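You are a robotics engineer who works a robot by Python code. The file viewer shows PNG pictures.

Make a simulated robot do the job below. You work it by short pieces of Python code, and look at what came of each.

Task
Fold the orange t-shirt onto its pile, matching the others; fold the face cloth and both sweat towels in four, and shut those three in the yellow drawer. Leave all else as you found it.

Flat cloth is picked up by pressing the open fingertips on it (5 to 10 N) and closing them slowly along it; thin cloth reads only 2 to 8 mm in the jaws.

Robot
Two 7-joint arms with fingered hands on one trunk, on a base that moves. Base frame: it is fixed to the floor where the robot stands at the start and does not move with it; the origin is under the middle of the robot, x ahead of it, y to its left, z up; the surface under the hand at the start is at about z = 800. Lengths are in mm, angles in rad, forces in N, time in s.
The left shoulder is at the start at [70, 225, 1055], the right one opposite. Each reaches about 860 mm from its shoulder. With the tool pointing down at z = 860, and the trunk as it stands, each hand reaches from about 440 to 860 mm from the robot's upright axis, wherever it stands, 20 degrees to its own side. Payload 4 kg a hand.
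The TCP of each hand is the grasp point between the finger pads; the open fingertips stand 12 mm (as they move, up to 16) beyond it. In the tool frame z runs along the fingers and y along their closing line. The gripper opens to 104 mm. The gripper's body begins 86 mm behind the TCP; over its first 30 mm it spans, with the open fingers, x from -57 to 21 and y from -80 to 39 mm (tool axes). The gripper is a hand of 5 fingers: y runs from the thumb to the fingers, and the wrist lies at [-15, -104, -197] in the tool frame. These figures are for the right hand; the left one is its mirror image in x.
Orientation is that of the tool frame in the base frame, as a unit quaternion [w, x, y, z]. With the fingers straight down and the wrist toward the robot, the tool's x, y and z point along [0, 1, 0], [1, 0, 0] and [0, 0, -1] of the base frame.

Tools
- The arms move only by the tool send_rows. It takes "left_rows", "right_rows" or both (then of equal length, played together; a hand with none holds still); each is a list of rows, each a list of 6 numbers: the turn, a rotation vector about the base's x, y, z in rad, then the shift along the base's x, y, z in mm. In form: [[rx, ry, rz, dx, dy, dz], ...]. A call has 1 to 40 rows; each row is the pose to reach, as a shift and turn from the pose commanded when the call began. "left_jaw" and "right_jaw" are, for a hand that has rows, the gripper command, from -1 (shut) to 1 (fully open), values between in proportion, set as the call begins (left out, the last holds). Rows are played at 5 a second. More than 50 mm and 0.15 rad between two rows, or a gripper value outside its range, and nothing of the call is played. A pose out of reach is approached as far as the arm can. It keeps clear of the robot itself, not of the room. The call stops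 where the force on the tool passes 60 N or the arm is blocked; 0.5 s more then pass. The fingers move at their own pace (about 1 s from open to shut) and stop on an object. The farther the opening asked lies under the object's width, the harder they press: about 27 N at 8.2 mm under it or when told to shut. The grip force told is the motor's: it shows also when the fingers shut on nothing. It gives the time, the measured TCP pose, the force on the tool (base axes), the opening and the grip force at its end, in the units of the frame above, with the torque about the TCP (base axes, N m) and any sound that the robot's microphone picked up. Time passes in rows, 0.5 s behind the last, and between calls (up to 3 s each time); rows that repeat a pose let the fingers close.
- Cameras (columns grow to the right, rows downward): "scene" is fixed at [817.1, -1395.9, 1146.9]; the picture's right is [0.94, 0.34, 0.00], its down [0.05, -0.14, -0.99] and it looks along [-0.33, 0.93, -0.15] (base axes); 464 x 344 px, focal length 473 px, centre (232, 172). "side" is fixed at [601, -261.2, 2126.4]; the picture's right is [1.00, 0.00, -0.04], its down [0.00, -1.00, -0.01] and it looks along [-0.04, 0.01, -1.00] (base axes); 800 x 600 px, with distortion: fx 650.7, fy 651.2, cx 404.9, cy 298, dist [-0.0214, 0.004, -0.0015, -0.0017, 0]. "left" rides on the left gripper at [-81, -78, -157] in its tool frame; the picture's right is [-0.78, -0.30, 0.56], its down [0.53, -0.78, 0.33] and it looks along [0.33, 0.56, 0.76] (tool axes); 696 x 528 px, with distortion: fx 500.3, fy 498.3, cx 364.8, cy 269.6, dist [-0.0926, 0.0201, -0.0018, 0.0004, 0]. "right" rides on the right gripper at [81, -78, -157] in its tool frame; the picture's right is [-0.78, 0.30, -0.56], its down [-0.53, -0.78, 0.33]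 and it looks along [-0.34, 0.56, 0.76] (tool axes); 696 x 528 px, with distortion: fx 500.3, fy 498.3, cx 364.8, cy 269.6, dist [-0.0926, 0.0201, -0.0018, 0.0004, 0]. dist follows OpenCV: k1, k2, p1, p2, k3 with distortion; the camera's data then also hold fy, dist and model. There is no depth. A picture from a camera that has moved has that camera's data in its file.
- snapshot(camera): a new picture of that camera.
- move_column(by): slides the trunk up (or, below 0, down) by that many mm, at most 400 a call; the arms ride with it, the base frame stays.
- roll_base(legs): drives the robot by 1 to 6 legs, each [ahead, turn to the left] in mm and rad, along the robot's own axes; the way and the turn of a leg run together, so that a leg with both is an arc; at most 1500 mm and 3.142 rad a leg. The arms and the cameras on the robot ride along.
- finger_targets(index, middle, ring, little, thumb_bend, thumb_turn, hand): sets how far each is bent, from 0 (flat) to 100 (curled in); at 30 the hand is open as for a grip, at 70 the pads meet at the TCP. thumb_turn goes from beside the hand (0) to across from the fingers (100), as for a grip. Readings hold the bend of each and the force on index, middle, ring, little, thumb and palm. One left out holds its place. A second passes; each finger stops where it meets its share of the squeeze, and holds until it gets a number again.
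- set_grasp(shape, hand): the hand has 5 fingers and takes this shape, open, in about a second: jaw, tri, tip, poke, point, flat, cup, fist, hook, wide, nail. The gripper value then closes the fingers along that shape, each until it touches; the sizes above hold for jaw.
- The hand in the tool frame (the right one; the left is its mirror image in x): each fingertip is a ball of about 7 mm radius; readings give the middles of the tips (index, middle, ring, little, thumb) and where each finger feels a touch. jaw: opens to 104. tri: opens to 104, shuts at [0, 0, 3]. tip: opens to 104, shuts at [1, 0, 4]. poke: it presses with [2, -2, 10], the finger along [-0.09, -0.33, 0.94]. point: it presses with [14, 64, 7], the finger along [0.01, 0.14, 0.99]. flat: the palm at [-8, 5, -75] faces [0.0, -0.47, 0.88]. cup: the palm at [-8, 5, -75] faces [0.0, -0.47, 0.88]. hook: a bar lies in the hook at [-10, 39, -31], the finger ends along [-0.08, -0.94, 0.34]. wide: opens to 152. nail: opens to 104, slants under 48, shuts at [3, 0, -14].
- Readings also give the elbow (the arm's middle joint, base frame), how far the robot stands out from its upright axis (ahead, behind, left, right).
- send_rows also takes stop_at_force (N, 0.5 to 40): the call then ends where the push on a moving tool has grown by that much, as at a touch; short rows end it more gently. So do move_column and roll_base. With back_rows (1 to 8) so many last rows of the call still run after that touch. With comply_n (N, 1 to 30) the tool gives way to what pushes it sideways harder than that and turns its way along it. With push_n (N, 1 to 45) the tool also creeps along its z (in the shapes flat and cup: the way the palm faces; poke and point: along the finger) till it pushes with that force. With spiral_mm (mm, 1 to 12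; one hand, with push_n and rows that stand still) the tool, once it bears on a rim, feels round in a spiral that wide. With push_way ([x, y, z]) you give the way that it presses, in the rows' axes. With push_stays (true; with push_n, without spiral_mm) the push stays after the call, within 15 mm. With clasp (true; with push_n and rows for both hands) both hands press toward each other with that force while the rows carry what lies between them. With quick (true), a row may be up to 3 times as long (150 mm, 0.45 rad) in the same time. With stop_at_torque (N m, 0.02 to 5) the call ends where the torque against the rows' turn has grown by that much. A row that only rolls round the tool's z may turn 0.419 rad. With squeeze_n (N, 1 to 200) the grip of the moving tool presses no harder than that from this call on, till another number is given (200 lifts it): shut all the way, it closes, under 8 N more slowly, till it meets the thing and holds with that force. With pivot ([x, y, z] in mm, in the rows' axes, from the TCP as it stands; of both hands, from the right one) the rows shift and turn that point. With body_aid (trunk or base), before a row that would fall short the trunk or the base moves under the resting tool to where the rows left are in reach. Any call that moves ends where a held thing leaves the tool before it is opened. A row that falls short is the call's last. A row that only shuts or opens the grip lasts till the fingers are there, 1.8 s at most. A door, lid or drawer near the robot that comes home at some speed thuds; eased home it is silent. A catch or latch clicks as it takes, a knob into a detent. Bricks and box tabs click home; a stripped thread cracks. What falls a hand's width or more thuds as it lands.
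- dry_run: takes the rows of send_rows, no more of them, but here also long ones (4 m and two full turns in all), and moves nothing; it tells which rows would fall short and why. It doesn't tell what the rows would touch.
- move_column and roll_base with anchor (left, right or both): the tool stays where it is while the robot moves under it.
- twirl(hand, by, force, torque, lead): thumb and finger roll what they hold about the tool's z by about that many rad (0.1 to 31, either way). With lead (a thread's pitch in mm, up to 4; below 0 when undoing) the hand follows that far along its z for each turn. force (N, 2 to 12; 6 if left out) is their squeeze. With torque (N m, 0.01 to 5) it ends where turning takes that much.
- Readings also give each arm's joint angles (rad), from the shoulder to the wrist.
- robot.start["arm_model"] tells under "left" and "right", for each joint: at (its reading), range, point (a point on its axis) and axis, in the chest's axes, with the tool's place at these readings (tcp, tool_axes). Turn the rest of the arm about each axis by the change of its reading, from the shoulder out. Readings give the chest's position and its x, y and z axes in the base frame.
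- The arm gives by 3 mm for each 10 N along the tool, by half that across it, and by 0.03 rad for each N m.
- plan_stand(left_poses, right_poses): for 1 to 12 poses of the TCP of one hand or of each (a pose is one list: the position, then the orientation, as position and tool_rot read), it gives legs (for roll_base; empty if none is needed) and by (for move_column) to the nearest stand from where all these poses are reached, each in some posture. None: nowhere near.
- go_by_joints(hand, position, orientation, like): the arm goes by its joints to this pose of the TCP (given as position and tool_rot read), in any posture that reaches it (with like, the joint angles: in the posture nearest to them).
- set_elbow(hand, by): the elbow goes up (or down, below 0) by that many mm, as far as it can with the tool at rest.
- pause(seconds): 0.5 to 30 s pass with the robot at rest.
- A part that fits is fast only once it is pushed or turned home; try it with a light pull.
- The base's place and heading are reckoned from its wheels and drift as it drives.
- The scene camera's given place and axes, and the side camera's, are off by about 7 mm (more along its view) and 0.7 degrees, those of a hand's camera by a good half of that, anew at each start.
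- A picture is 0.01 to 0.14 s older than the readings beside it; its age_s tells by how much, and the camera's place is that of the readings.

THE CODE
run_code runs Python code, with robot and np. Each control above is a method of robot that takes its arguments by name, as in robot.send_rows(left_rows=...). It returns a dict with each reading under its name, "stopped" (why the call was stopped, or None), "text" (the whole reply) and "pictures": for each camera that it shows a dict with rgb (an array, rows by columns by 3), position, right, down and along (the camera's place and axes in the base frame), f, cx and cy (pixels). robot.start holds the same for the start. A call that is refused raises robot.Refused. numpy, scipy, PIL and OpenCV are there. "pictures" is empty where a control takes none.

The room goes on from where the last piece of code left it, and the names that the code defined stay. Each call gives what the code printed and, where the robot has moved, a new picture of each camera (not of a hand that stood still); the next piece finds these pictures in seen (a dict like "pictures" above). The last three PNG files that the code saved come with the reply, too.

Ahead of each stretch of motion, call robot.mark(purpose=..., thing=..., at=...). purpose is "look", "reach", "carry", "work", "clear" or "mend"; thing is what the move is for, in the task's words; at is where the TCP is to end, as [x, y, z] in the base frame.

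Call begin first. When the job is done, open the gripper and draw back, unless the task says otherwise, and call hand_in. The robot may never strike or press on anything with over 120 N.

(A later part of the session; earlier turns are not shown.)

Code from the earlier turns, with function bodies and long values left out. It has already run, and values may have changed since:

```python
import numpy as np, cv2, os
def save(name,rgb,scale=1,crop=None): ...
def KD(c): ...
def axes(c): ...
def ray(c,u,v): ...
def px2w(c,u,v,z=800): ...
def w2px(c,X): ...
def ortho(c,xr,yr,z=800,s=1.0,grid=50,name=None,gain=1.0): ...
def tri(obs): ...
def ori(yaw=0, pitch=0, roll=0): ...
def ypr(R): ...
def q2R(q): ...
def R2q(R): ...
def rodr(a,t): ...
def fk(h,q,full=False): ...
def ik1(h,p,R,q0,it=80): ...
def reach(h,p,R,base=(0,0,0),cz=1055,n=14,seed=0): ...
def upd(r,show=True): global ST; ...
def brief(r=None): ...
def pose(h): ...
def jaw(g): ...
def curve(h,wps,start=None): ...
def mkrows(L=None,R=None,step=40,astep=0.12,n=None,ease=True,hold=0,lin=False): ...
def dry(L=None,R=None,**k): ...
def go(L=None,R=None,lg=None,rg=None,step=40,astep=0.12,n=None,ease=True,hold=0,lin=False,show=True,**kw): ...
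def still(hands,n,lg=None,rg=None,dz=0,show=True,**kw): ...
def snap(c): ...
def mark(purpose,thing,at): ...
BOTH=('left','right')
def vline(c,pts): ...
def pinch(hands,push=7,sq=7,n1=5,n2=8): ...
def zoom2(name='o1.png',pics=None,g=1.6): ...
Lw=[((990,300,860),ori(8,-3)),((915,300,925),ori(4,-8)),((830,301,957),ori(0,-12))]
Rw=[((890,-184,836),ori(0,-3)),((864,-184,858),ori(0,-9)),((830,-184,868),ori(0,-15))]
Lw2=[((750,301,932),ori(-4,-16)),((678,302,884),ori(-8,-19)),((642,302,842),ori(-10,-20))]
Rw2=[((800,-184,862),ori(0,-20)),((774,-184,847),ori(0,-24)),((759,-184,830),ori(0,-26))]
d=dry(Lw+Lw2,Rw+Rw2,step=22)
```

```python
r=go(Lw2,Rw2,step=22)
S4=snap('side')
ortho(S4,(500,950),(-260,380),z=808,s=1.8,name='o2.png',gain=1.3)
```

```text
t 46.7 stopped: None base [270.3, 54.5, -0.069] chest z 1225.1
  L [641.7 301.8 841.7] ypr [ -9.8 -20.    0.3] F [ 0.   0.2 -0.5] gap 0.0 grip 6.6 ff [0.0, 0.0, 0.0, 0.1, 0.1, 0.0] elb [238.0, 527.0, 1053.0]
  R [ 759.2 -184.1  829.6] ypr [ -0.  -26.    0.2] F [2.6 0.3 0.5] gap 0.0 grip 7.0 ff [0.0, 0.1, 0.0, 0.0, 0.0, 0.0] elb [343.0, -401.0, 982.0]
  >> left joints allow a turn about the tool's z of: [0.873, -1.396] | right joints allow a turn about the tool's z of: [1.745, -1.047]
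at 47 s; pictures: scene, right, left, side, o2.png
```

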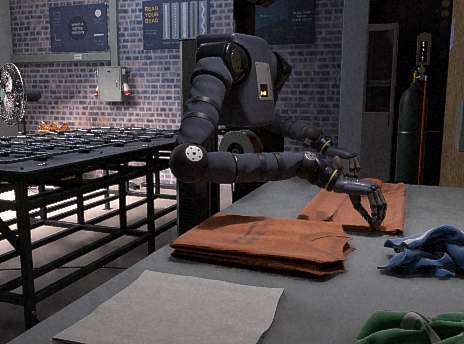

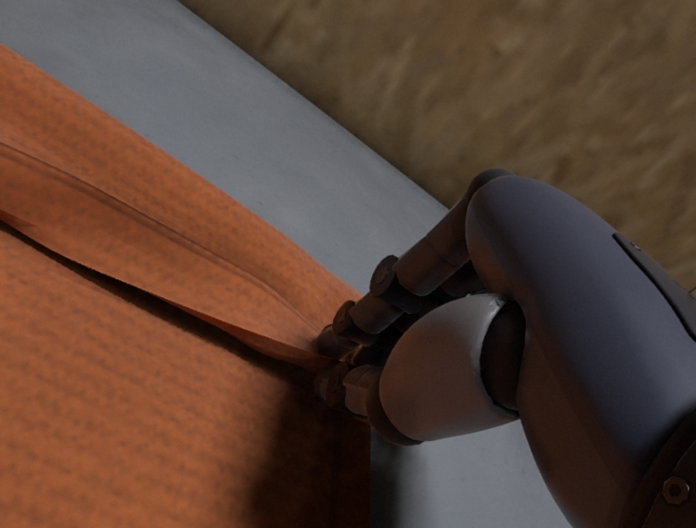

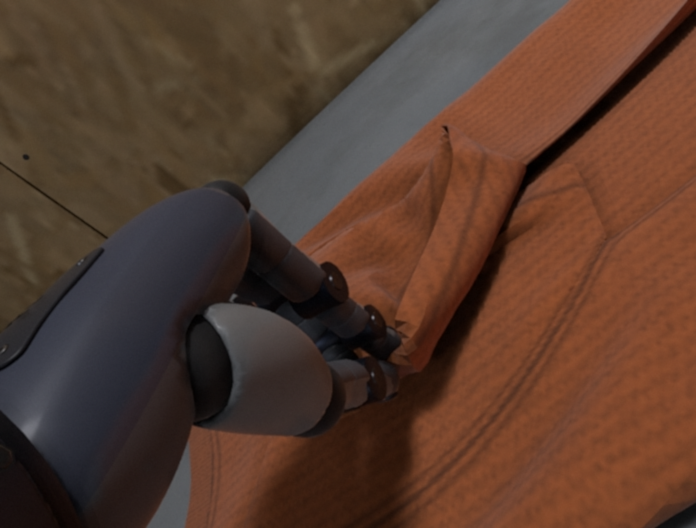

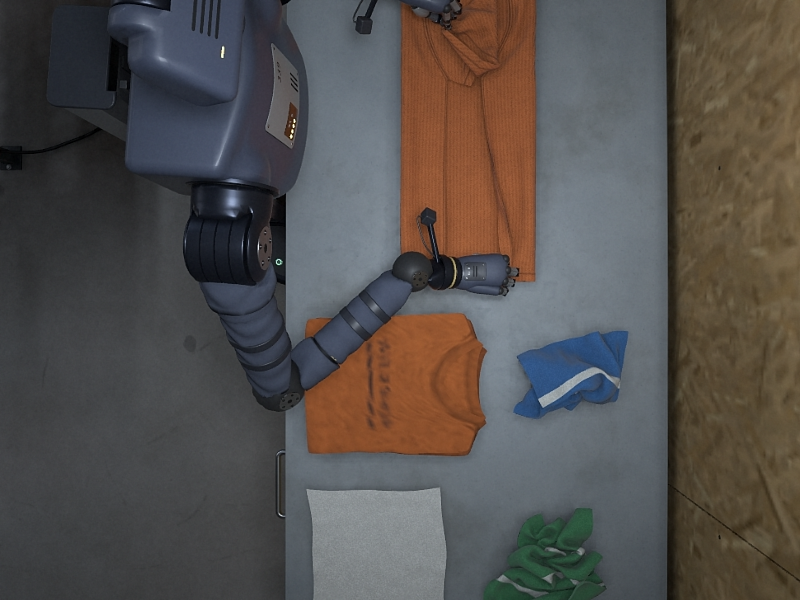

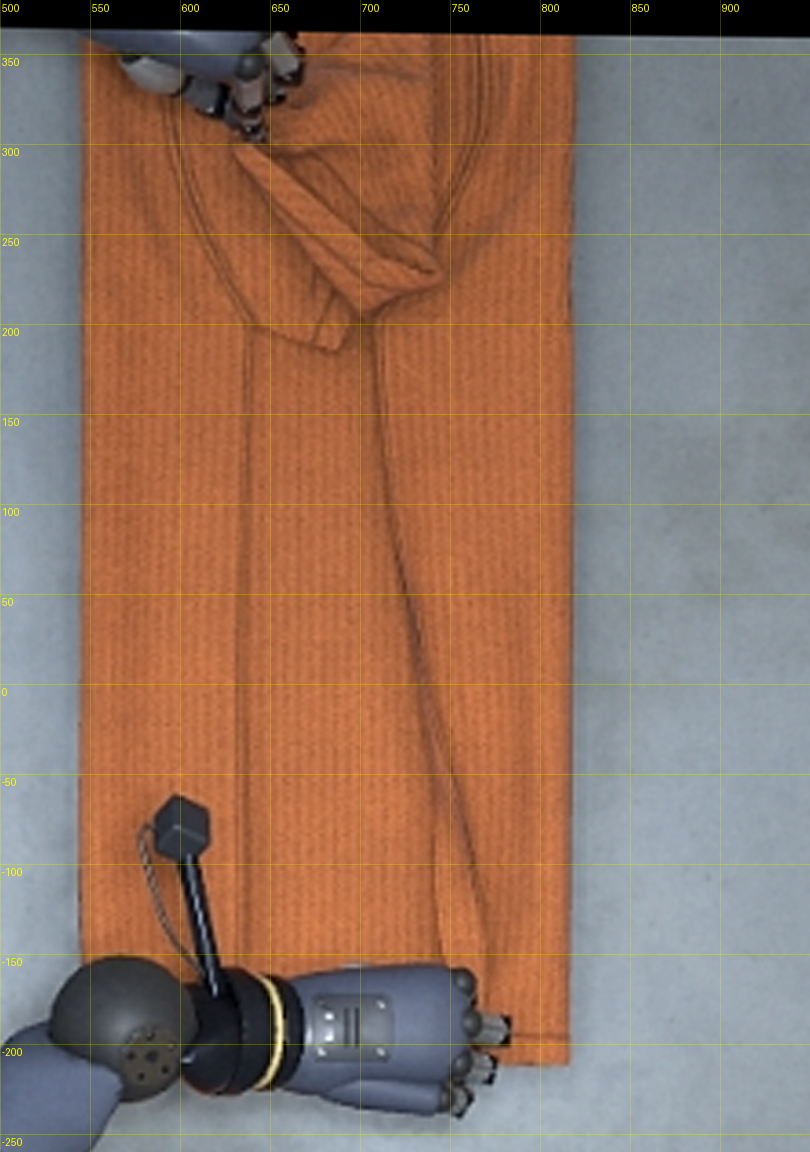

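```python
mark('clear','orange t-shirt',(620,250,900))
Lw=[((638,300,842),ori(-12,-14)),((608,280,838),ori(-25,-3)),((612,250,900),ori(-40,0))]
Rw=[((755,-184,833),ori(0,-18)),((712,-184,828),ori(5,-3)),((660,-184,880),ori(25,0))]
d=dry(Lw,Rw,step=14)
if 'every row' in d['text']:
    r=go(Lw,Rw,lg=36,rg=36,step=14)
    S4=snap('side')
    ortho(S4,(500,950),(-260,380),z=808,s=1.8,name='o2.png',gain=1.3)
```

```text
dry 12 rows: left hand would fall short: row 12 (row 12: joint 4 at its end (1 is at the shoulder); short by 6.0 mm and 0.017 rad; the last pose is in reach with the trunk moved by 50.0 mm; with body_aid the robot looks for a place from which the rows are in reach)
left fingertips at the last pose, as now bent (base frame): [[611.0, 243.0, 895.0], [620.0, 259.0, 897.0], [629.0, 272.0, 900.0], [642.0, 283.0, 911.0], [607.0, 257.0, 896.0]]
right fingertips at the last pose, as now bent (base frame): [[659.0, -177.0, 876.0], [667.0, -193.0, 875.0], [671.0, -210.0, 880.0], [680.0, -222.0, 892.0], [649.0, -189.0, 876.0]]
at 47 s; pictures: scene, side
```

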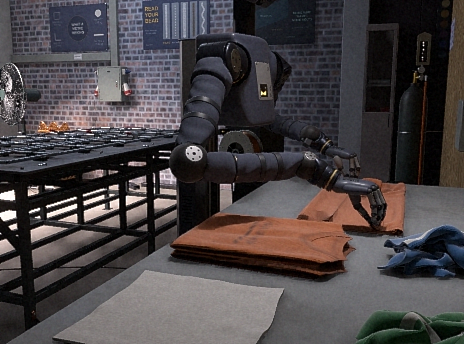

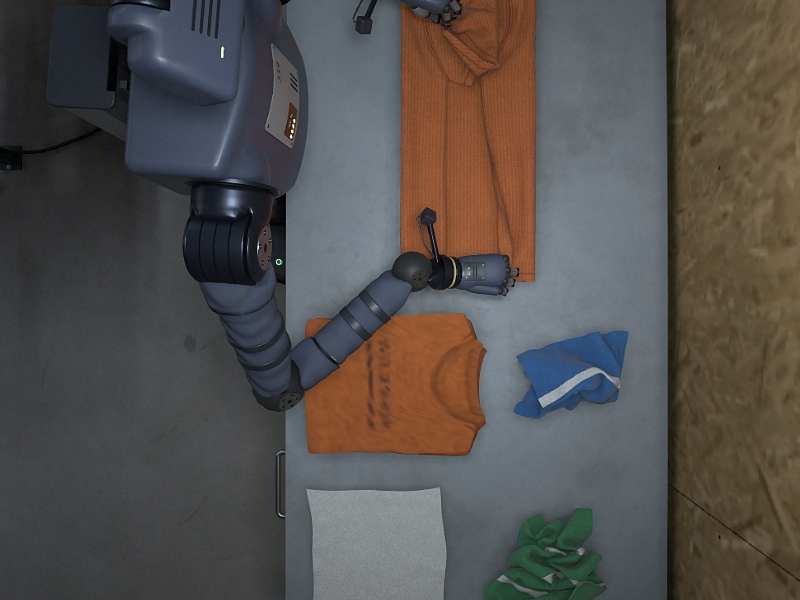

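```python
Lw=[((638,300,842),ori(-12,-14)),((610,278,838),ori(-25,-3)),((640,235,890),ori(-42,0))]
d=dry(Lw,Rw,step=14)
if 'every row' in d['text']:
    r=go(Lw,Rw,lg=36,rg=36,step=14)
    S4=snap('side')
    ortho(S4,(500,950),(-260,380),z=808,s=1.8,name='o2.png',gain=1.3)
```

```text
dry 12 rows: every row is in reach
left fingertips at the last pose, as now bent (base frame): [[638.0, 228.0, 885.0], [648.0, 244.0, 887.0], [658.0, 257.0, 890.0], [671.0, 267.0, 901.0], [635.0, 242.0, 886.0]]
right fingertips at the last pose, as now bent (base frame): [[659.0, -177.0, 876.0], [667.0, -193.0, 875.0], [671.0, -210.0, 880.0], [680.0, -222.0, 892.0], [649.0, -189.0, 876.0]]
t 50.1 stopped: None base [270.3, 54.5, -0.069] chest z 1225.5
  L [640.6 235.4 889.5] ypr [-42.2  -0.1  -0.6] F [-0.6  0.   2.3] gap 35.0 grip 0.1 ff [0.0, 0.0, 0.1, 0.1, 0.0, 0.0] elb [398.0, 574.0, 1098.0]
  R [ 660.3 -183.7  880.1] ypr [25.  -0.1  0.1] F [ 0.8 -1.8  0.7] gap 35.0 grip 0.0 ff [0.2, 0.0, 0.0, 0.0, 0.1, 0.0] elb [370.0, -477.0, 1093.0]
  >> left joints allow a turn about the tool's z of: [4.014, -0.349] | right joints allow a turn about the tool's z of: [1.047, -3.84]
at 50 s; pictures: scene, right, left, side, o2.png
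```

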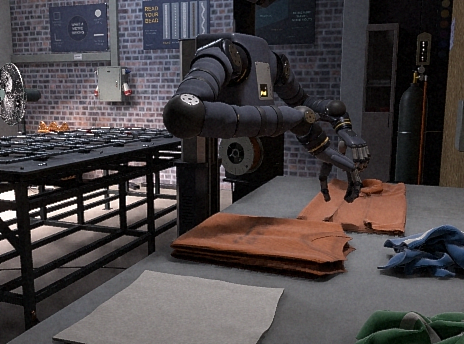

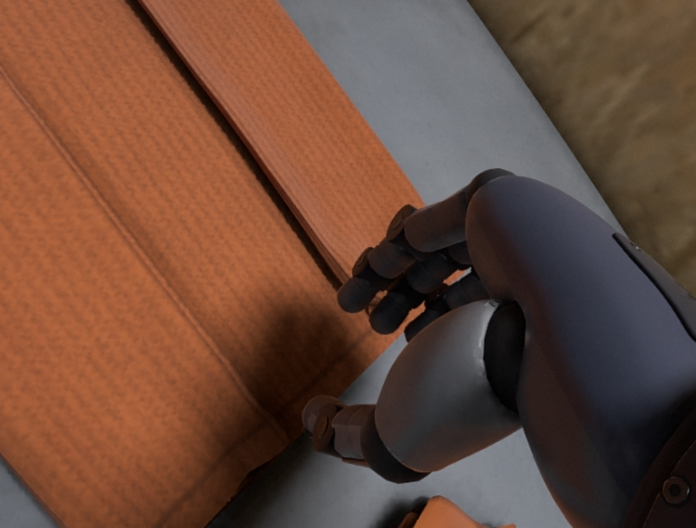

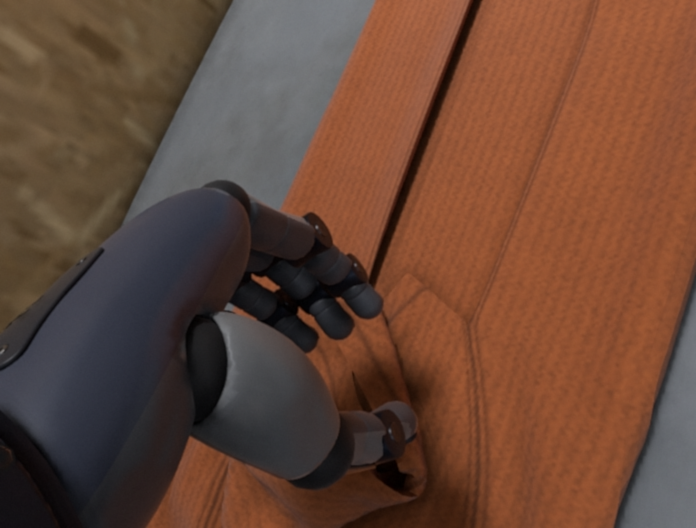

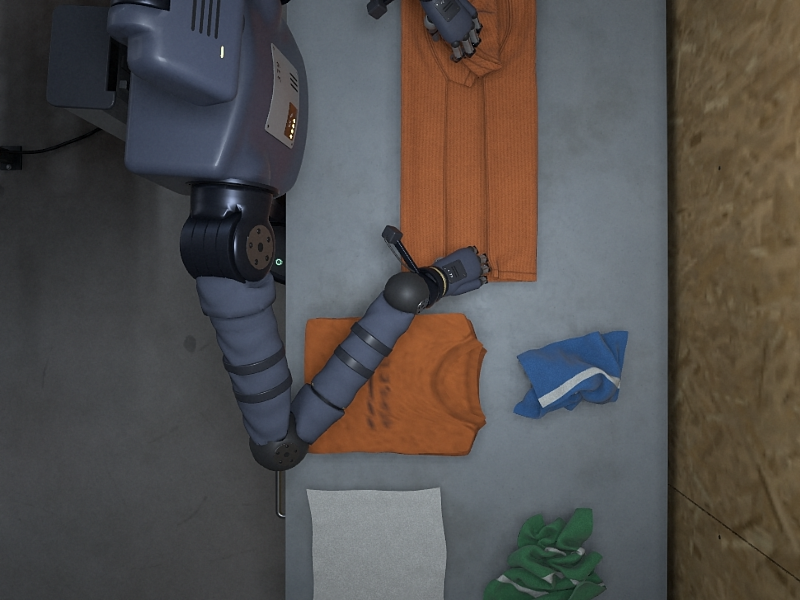

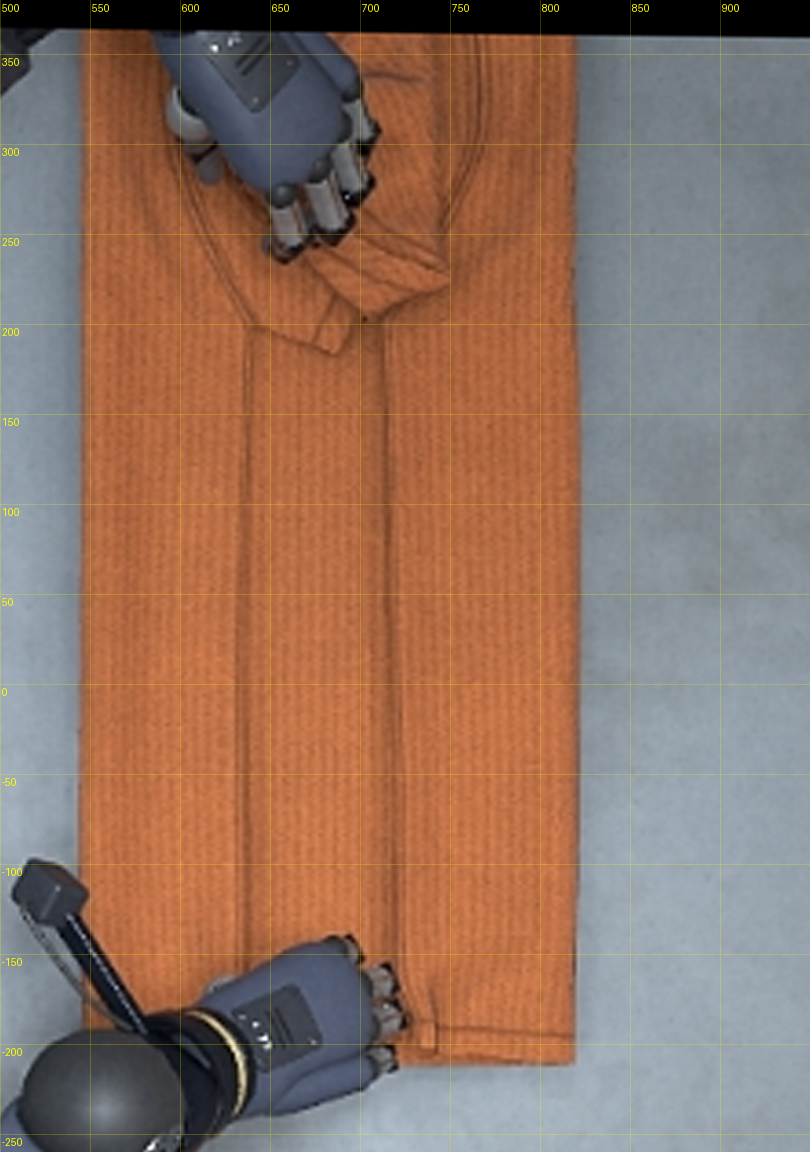

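```python
Lw=[((730,30,900),ori(-60)),((788,-165,860),ori(-76)),((793,-181,824),ori(-78))]
Rw=[((600,-184,880),ori(55)),((575,-182,855),ori(78)),((572,-181,824),ori(82))]
d=dry(Lw,Rw)
Lw1=[((793,-183,900),ori(-78)),((793,-183,1100),ori(-78,-10))]
Rw1=[((572,-183,900),ori(82)),((572,-183,1100),ori(82,0))]
Lw2=[((793,0,1090),ori(-78,-15)),((793,170,950),ori(-78,-20)),((793,260,850),ori(-78,-20))]
Rw2=[((572,0,1090),ori(75,5)),((572,170,950),ori(65,10)),((572,260,850),ori(60,10))]
d=dry(Lw+Lw1+Lw2,Rw+Rw1+Rw2,step=48,astep=0.14)
Rc=seen['right']
print(px2w(Rc,240,493,803),px2w(Rc,395,335,803),px2w(Rc,0,455,806),px2w(Rc,422,204,806),px2w(Rc,280,0,806))
```

```text
dry 15 rows: every row is in reach
left fingertips at the last pose, as now bent (base frame): [[792.0, -206.0, 820.0], [809.0, -202.0, 820.0], [824.0, -200.0, 824.0], [840.0, -198.0, 837.0], [787.0, -155.0, 821.0]]
right fingertips at the last pose, as now bent (base frame): [[569.0, -156.0, 820.0], [586.0, -158.0, 820.0], [603.0, -160.0, 824.0], [617.0, -161.0, 836.0], [568.0, -207.0, 821.0]]
dry 36 rows: every row is in reach
left fingertips at the last pose, as now bent (base frame): [[792.0, 235.0, 855.0], [809.0, 239.0, 855.0], [824.0, 243.0, 859.0], [839.0, 249.0, 872.0], [788.0, 284.0, 839.0]]
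right fingertips at the last pose, as now bent (base frame): [[579.0, 283.0, 842.0], [593.0, 275.0, 842.0], [609.0, 268.0, 845.0], [622.0, 263.0, 857.0], [559.0, 237.0, 851.0]]
[ 614.3 -208.5  803. ] [ 742.1 -207.   803. ] [ 552.5 -132.9  806. ] [ 829.4 -152.7  806. ] [832.3  24.  806. ]
at 50 s; pictures: scene, side
```

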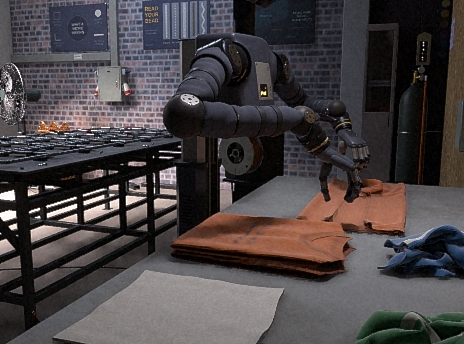

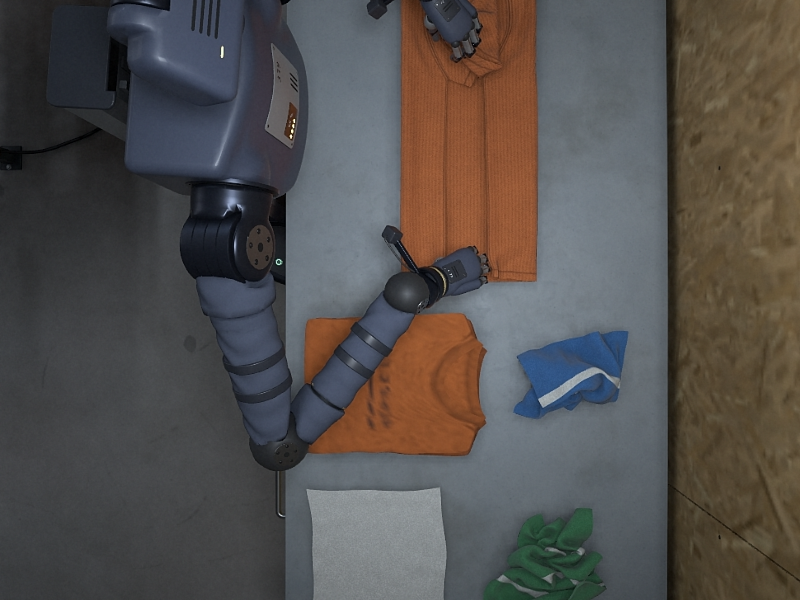

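```python
mark('reach','orange t-shirt',(797,-176,817))
Lw=[((730,30,900),ori(-60)),((792,-160,860),ori(-78)),((797,-175,826),ori(-80))]
Rw=[((600,-182,880),ori(55)),((577,-178,855),ori(80)),((574,-176,826),ori(84))]
r=go(Lw,Rw,lg=40,rg=40)
a=r['pictures']
r=pinch(BOTH,n1=6)
zoom2('o1.png',r['pictures'])
```

```text
t 53.6 stopped: None base [270.3, 54.5, -0.069] chest z 1225.3
  L [ 797.8 -174.4  826.4] ypr [-79.8   0.3   0.3] F [-0.9 -1.1  2.8] gap 39.0 grip 0.1 ff [0.0, 0.1, 0.0, 0.1, 0.1, 0.0] elb [629.0, 192.0, 1057.0]
  R [ 574.1 -176.1  826. ] ypr [84.  -0.2 -0.1] F [-1.1 -1.7  4.9] gap 38.5 grip 0.1 ff [0.1, 0.1, 0.0, 0.0, 0.0, 0.1] elb [363.0, -487.0, 1115.0]
  >> left joints allow a turn about the tool's z of: [0.349, -1.222] | right joints allow a turn about the tool's z of: [2.967, -3.665]
t 58.9 stopped: None base [270.3, 54.5, -0.069] chest z 1225.3
  L [ 797.1 -174.9  815.9] ypr [-79.8  -0.    0.3] F [-1.8 -1.7  6.5] gap 0.0 grip 7.3 ff [0.0, 0.1, 0.0, 0.1, 0.0, 0.0] elb [626.0, 189.0, 1052.0]
  R [ 573.4 -176.1  817.4] ypr [83.9 -0.1 -0.2] F [0.  2.3 6.9] gap 0.0 grip 7.3 ff [0.1, 0.1, 0.0, 0.1, 0.1, 0.0] elb [363.0, -486.0, 1111.0]
  >> left joints allow a turn about the tool's z of: [0.349, -1.222] | right joints allow a turn about the tool's z of: [2.967, -3.665]
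at 59 s; pictures: scene, right, left, side, o1.png
```

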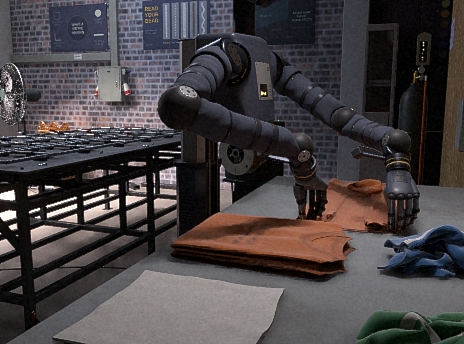

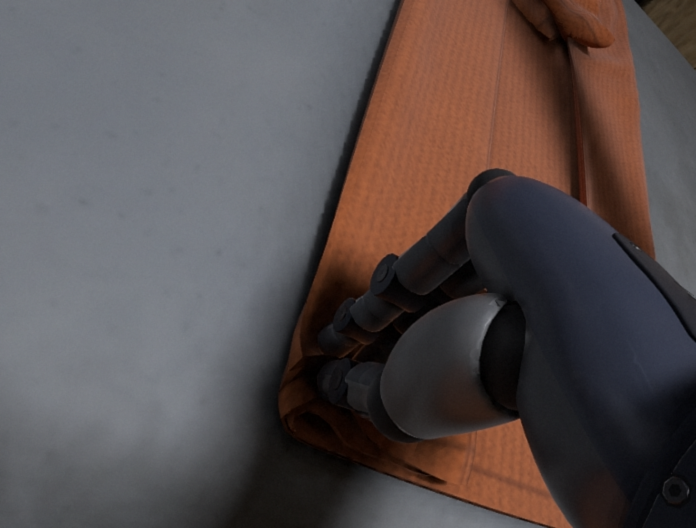

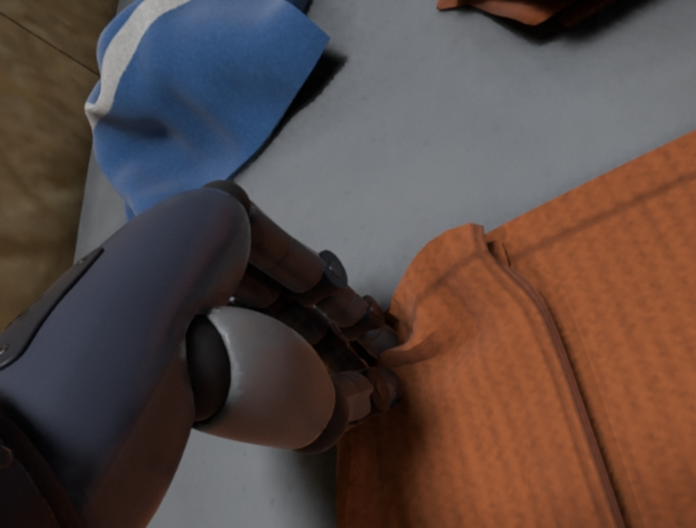

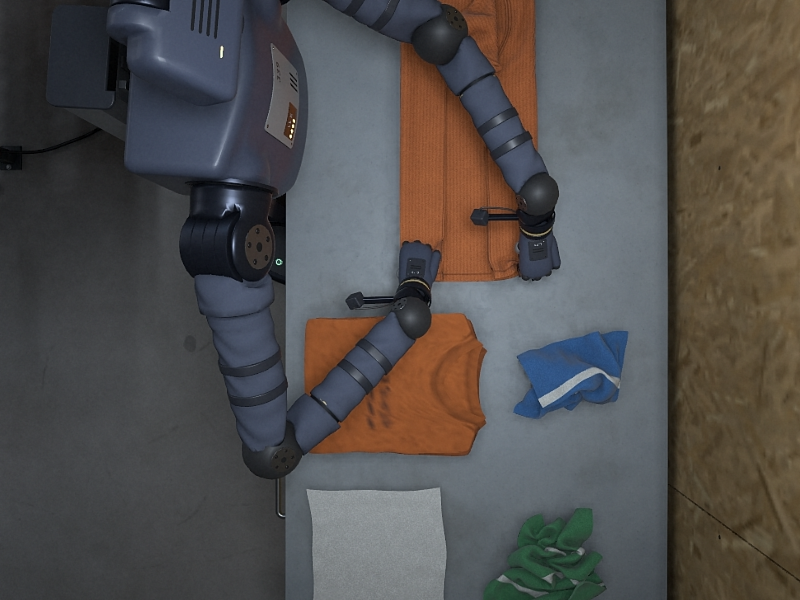

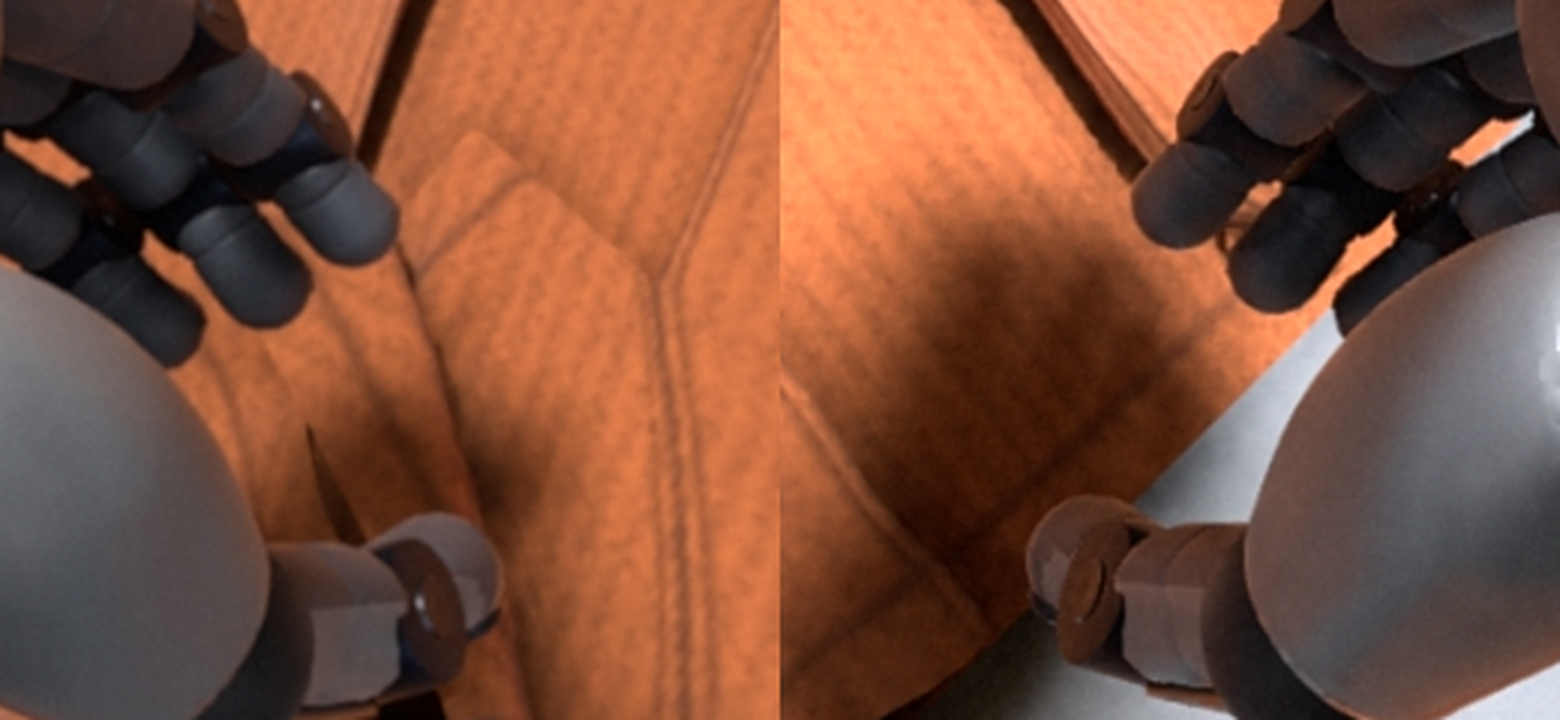

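```python
save('o1.png',np.clip(seen['left']['rgb'][180:500,290:620]*1.5,0,255),3.5)
save('o2.png',np.clip(seen['right']['rgb'][250:528,220:560]*2.6,0,255),3.5)
```

```text
at 59 s; pictures: o1.png, o2.png
```

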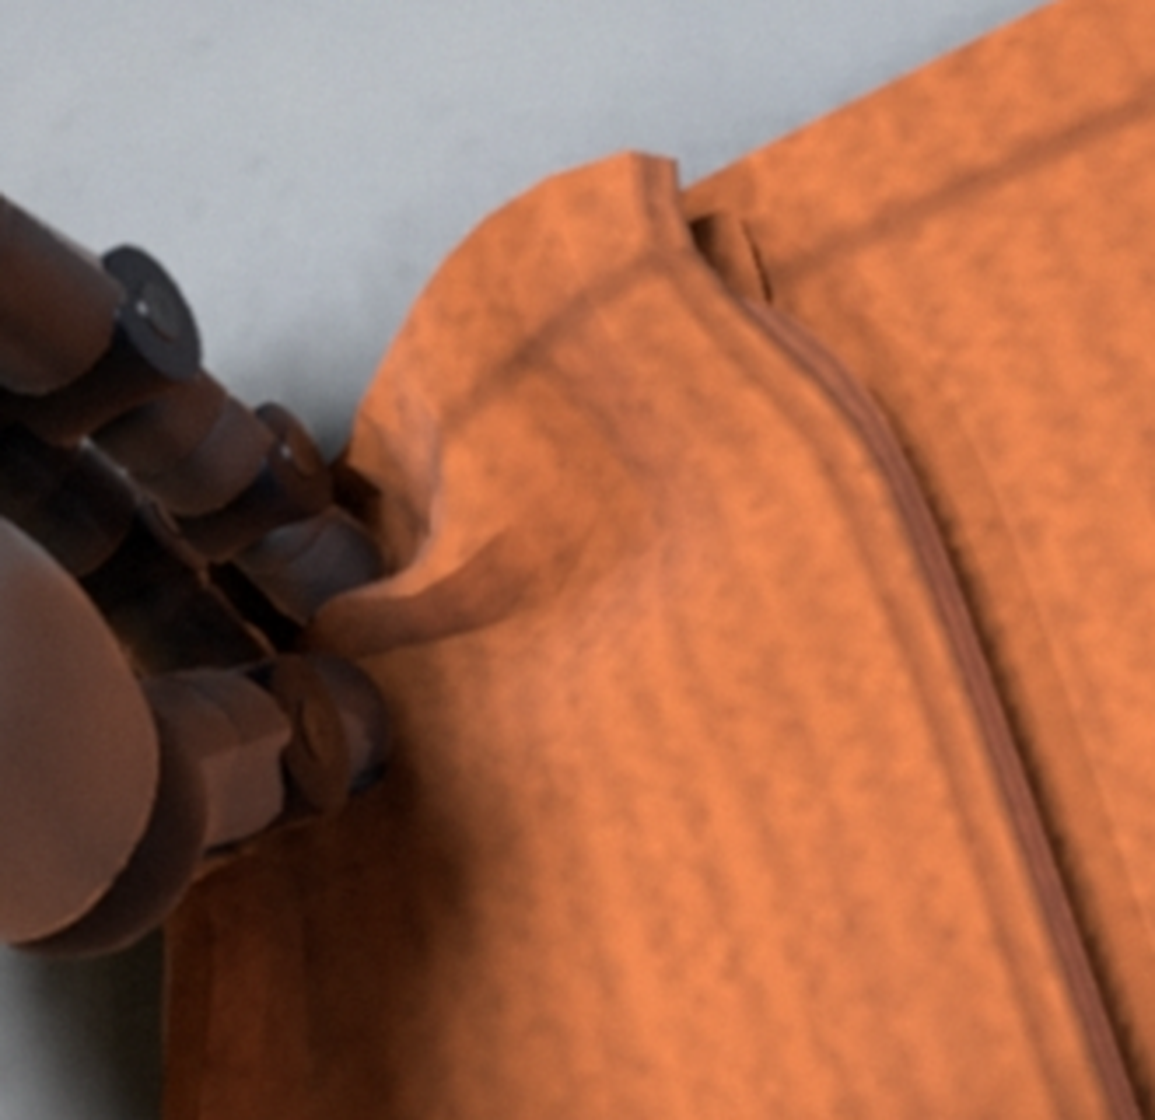

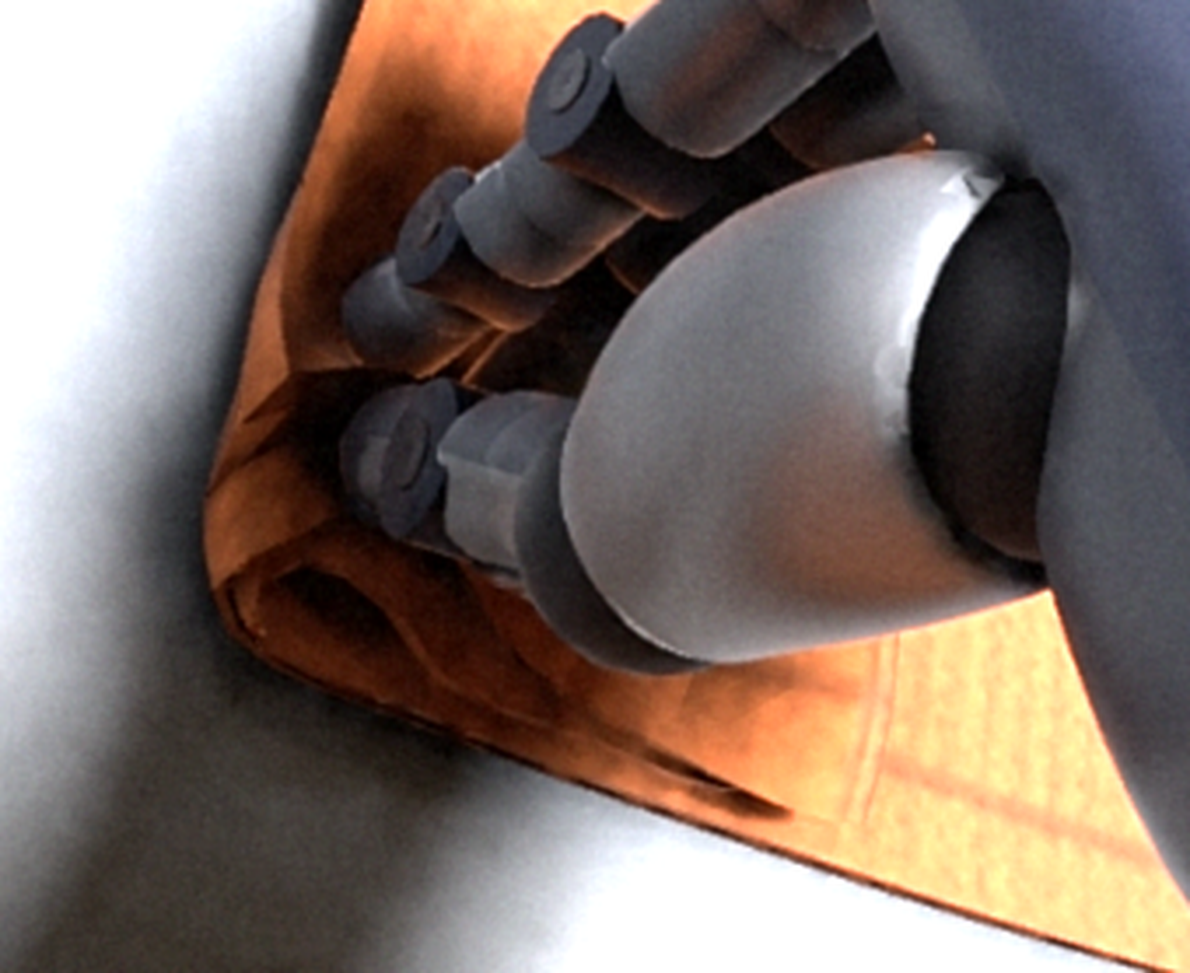

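```python
mark('work','orange t-shirt',(797,260,850))
r=go([((798,-178,925),ori(-80,-3))],[((573,-178,925),ori(84,3))],step=20)
```

```text
t 61.5 stopped: None base [270.3, 54.5, -0.069] chest z 1225.1
  L [ 797.9 -177.3  922.3] ypr [-80.   -2.6  -0. ] F [-1.  -1.3  0.7] gap 0.0 grip 6.9 ff [0.0, 0.1, 0.1, 0.0, 0.0, 0.1] elb [668.0, 221.0, 1127.0]
  R [ 573.5 -178.4  923.8] ypr [83.9  3.2  0.1] F [-0.5  0.   1.8] gap 0.0 grip 6.8 ff [0.1, 0.1, 0.0, 0.0, 0.1, 0.1] elb [366.0, -497.0, 1152.0]
  >> left joints allow a turn about the tool's z of: [0.698, -1.571] | right joints allow a turn about the tool's z of: [0.524, -3.665]
at 62 s; pictures: scene, right, left, side
```

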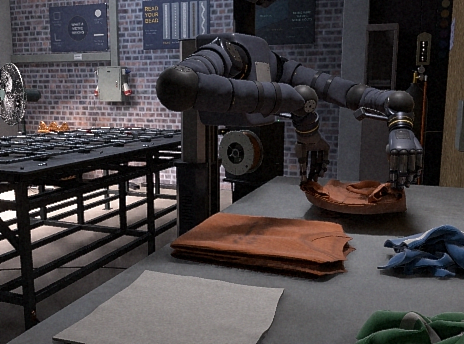

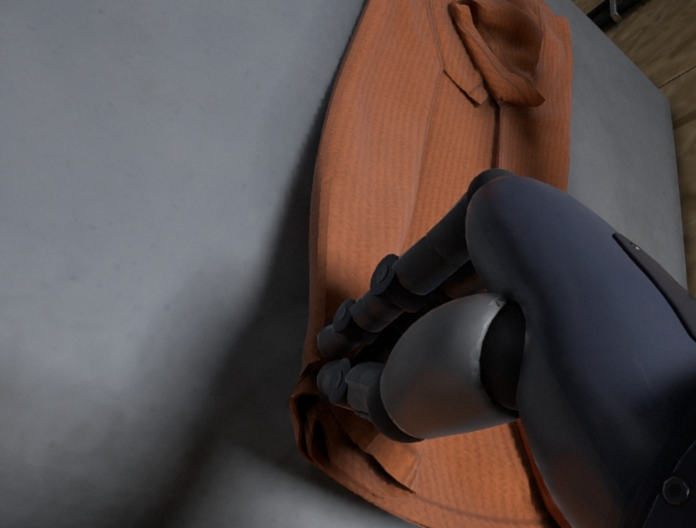

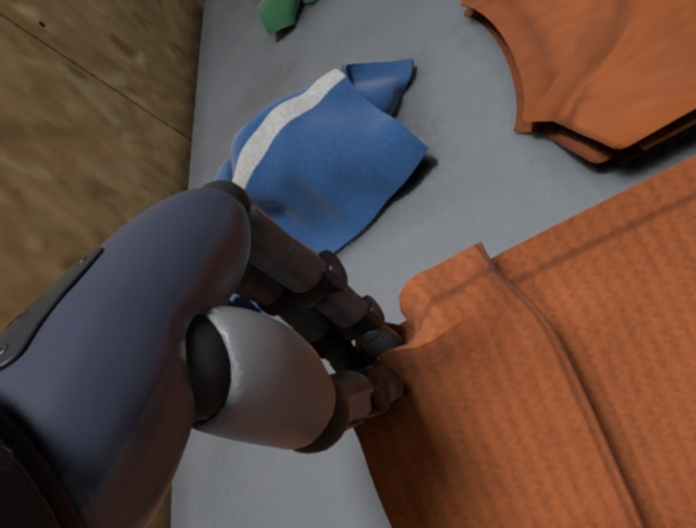

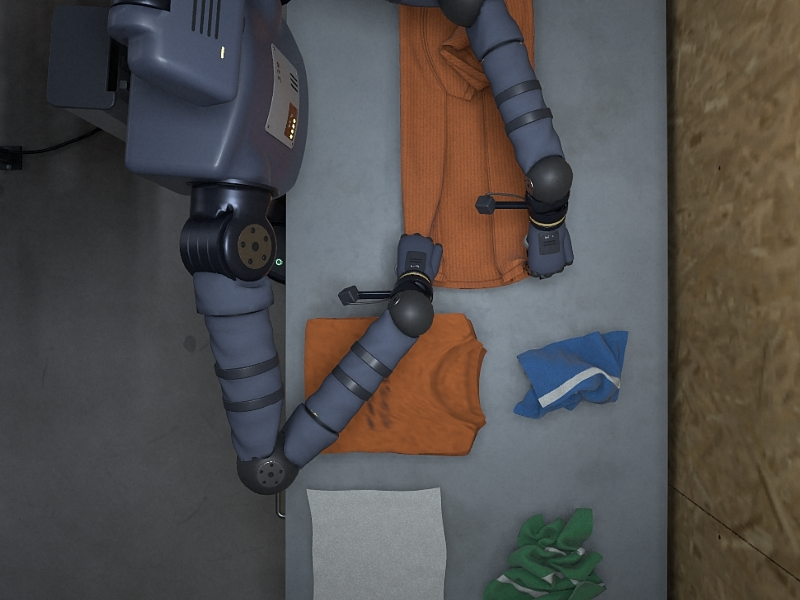

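```python
Lw1=[((803,-178,1020),ori(-80,-10)),((805,-170,1110),ori(-80,-18))]
Rw1=[((568,-178,1020),ori(84,6)),((566,-170,1110),ori(84,10))]
d=dry(Lw1,Rw1,step=25)
if 'every row' in d['text']:
    r=go(Lw1,Rw1,step=25)
```

```text
dry 10 rows: every row is in reach
left fingertips at the last pose, as now bent (base frame): [[800.0, -177.0, 1108.0], [816.0, -173.0, 1105.0], [832.0, -165.0, 1110.0], [847.0, -161.0, 1122.0], [803.0, -161.0, 1103.0]]
right fingertips at the last pose, as now bent (base frame): [[559.0, -167.0, 1106.0], [577.0, -169.0, 1105.0], [594.0, -173.0, 1110.0], [608.0, -170.0, 1122.0], [565.0, -181.0, 1108.0]]
t 64.0 stopped: None base [270.3, 54.5, -0.069] chest z 1223.6
  L [ 804.5 -170.2 1109.8] ypr [-79.8 -18.   -0.3] F [ 0.3 -1.7  0.9] gap 0.0 grip 7.0 ff [0.0, 0.0, 0.0, 0.0, 0.0, 0.1] elb [685.0, 271.0, 1187.0]
  R [ 566.5 -170.  1110. ] ypr [84.1 10.   0.1] F [-0.2 -0.5  1.5] gap 0.0 grip 7.2 ff [0.1, 0.1, 0.1, 0.0, 0.1, 0.0] elb [448.0, -480.0, 1172.0]
  >> left joints allow a turn about the tool's z of: [1.047, -2.269] | right joints allow a turn about the tool's z of: [0.349, -3.142]
at 64 s; pictures: scene, right, left, side
```

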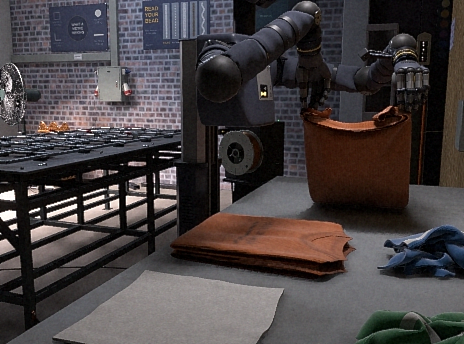

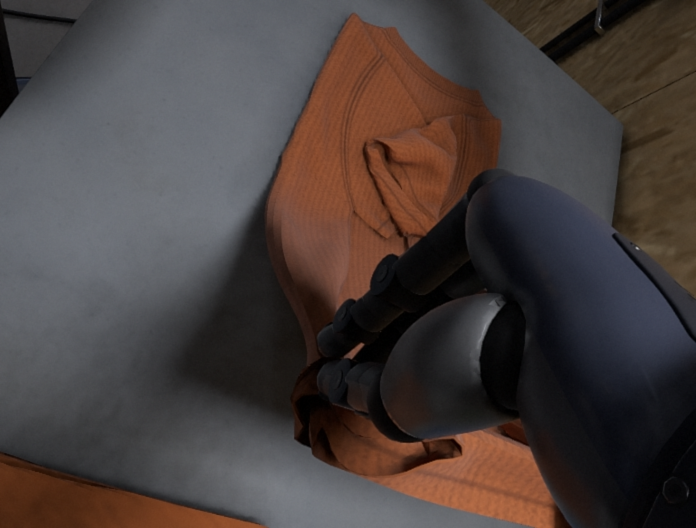

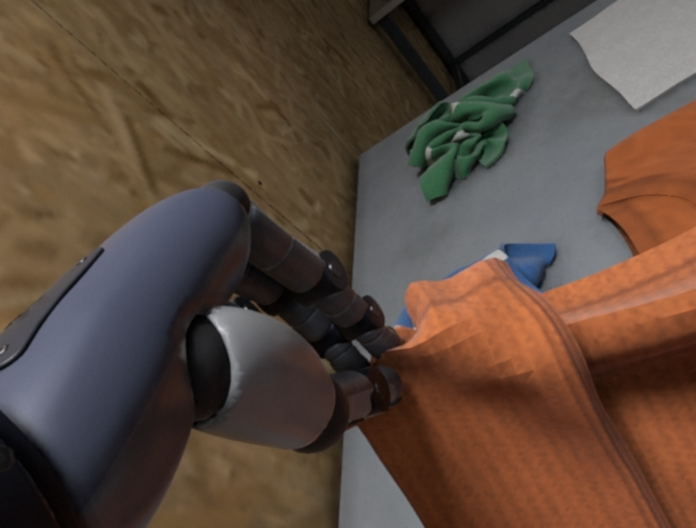

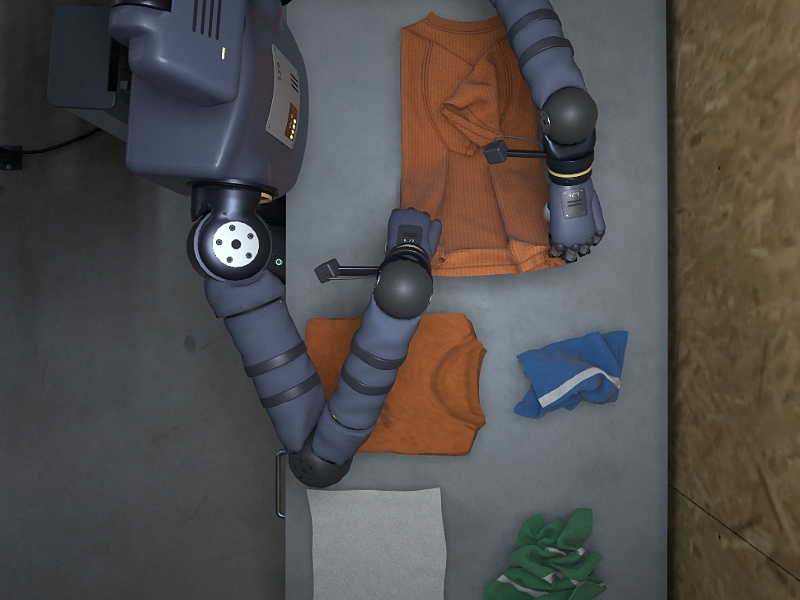

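```python
S5=seen['side']
ortho(S5,(500,950),(-260,380),z=806,s=1.8,name='o2.png',gain=1.3)
print('collar tip',px2w(S5,431,11,805),'shoulder corner',px2w(S5,401,29,806))
Rc=seen['right']
print('R cam corner',px2w(Rc,353,13,808),'tip1',px2w(Rc,396,27,805),'tip2',px2w(Rc,477,91,805),'corner2',px2w(Rc,500,122,808))
save('o1.png',np.clip(seen['scene']['rgb']*1.8,0,255),6,(270,60,450,240))
```

```text
collar tip [607.3 341.  805. ] shoulder corner [545.9 304.2 806. ]
R cam corner [552.8 306.8 808. ] tip1 [613. 338. 805.] tip2 [761.9 336.6 805. ] corner2 [812.3 312.1 808. ]
at 64 s; pictures: o2.png, o1.png
```

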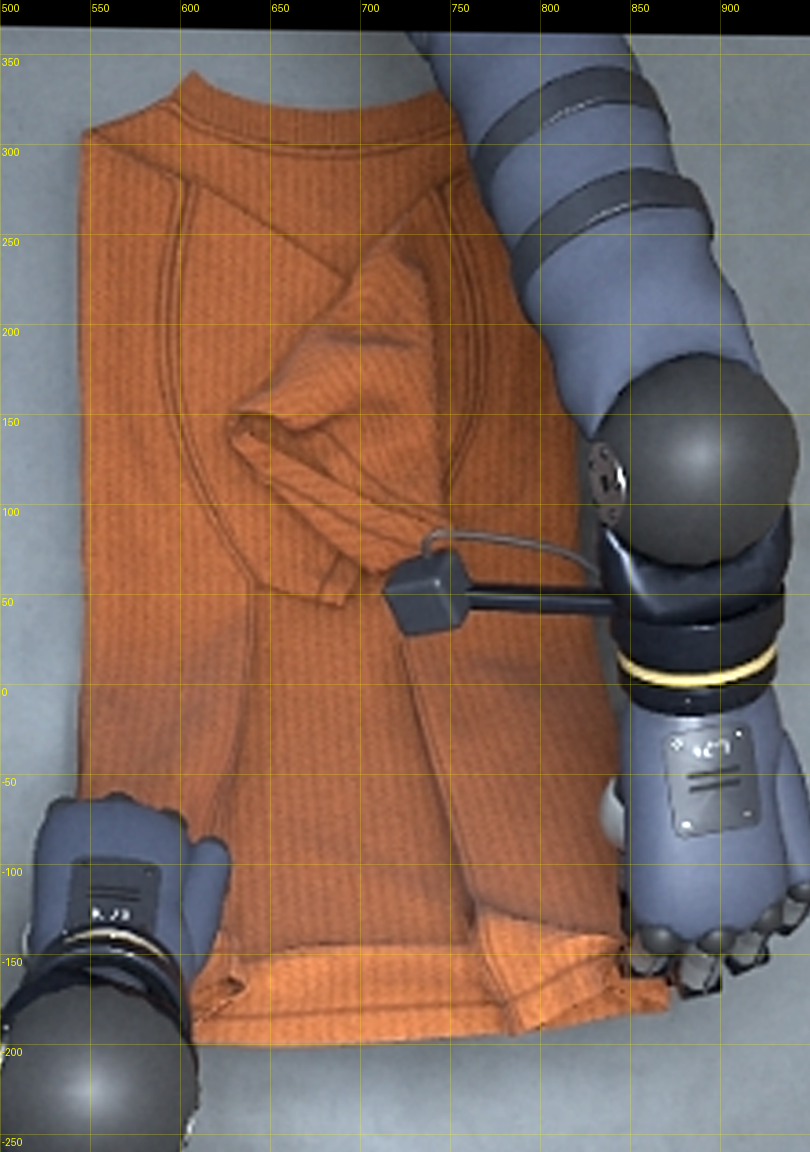

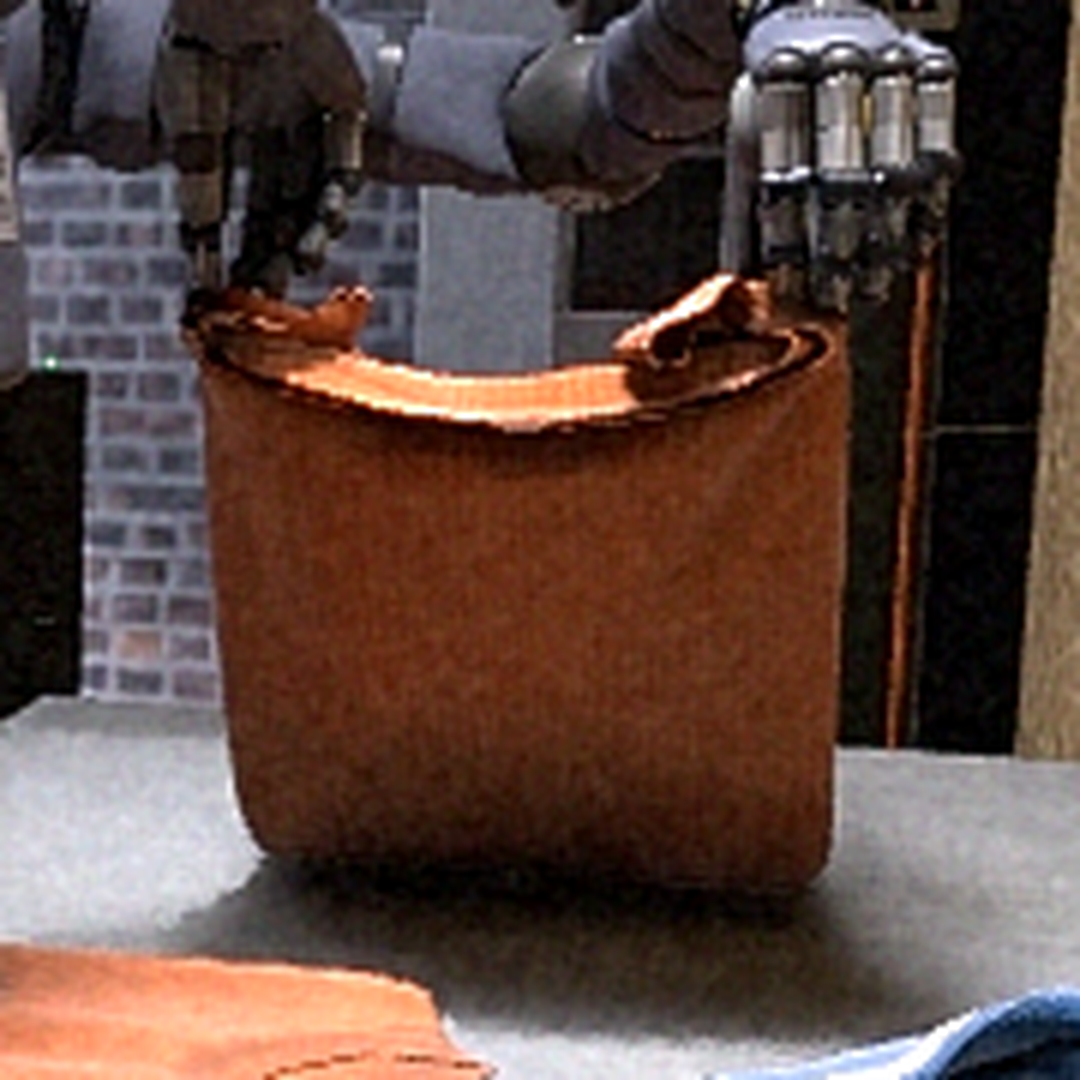

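```python
Lw2=[((805,-20,1092),ori(-82,-24)),((805,120,1020),ori(-85,-28)),((805,225,925),ori(-88,-30)),((805,270,850),ori(-90,-30))]
Rw2=[((567,-20,1092),ori(84,20)),((567,120,1020),ori(84,28)),((568,225,925),ori(84,33)),((568,270,850),ori(84,35))]
d=dry(Lw2,Rw2,step=28)
if 'every row' in d['text']:
    r=go(Lw2,Rw2,step=28)
    ortho(snap('side'),(500,950),(-100,380),z=815,s=2.2,name='o2.png',gain=1.3)
```

```text
dry 24 rows: right hand would fall short: row 21, 22, 23, 24 (row 21: the arm would meet the robot's body; short by 26.0 mm and 0.017 rad; no clear posture reaches the last pose from here; it does with the tool turned by [0.401, 0.262, -0.209] rad about the base axes; with body_aid the robot looks for a place from which the rows are in reach)
left fingertips at the last pose, as now bent (base frame): [[799.0, 264.0, 849.0], [816.0, 265.0, 846.0], [833.0, 270.0, 850.0], [848.0, 275.0, 862.0], [805.0, 278.0, 841.0]]
right fingertips at the last pose, as now bent (base frame): [[560.0, 271.0, 845.0], [578.0, 269.0, 844.0], [595.0, 267.0, 850.0], [610.0, 274.0, 859.0], [566.0, 259.0, 853.0]]
at 65 s; pictures: scene, side
```

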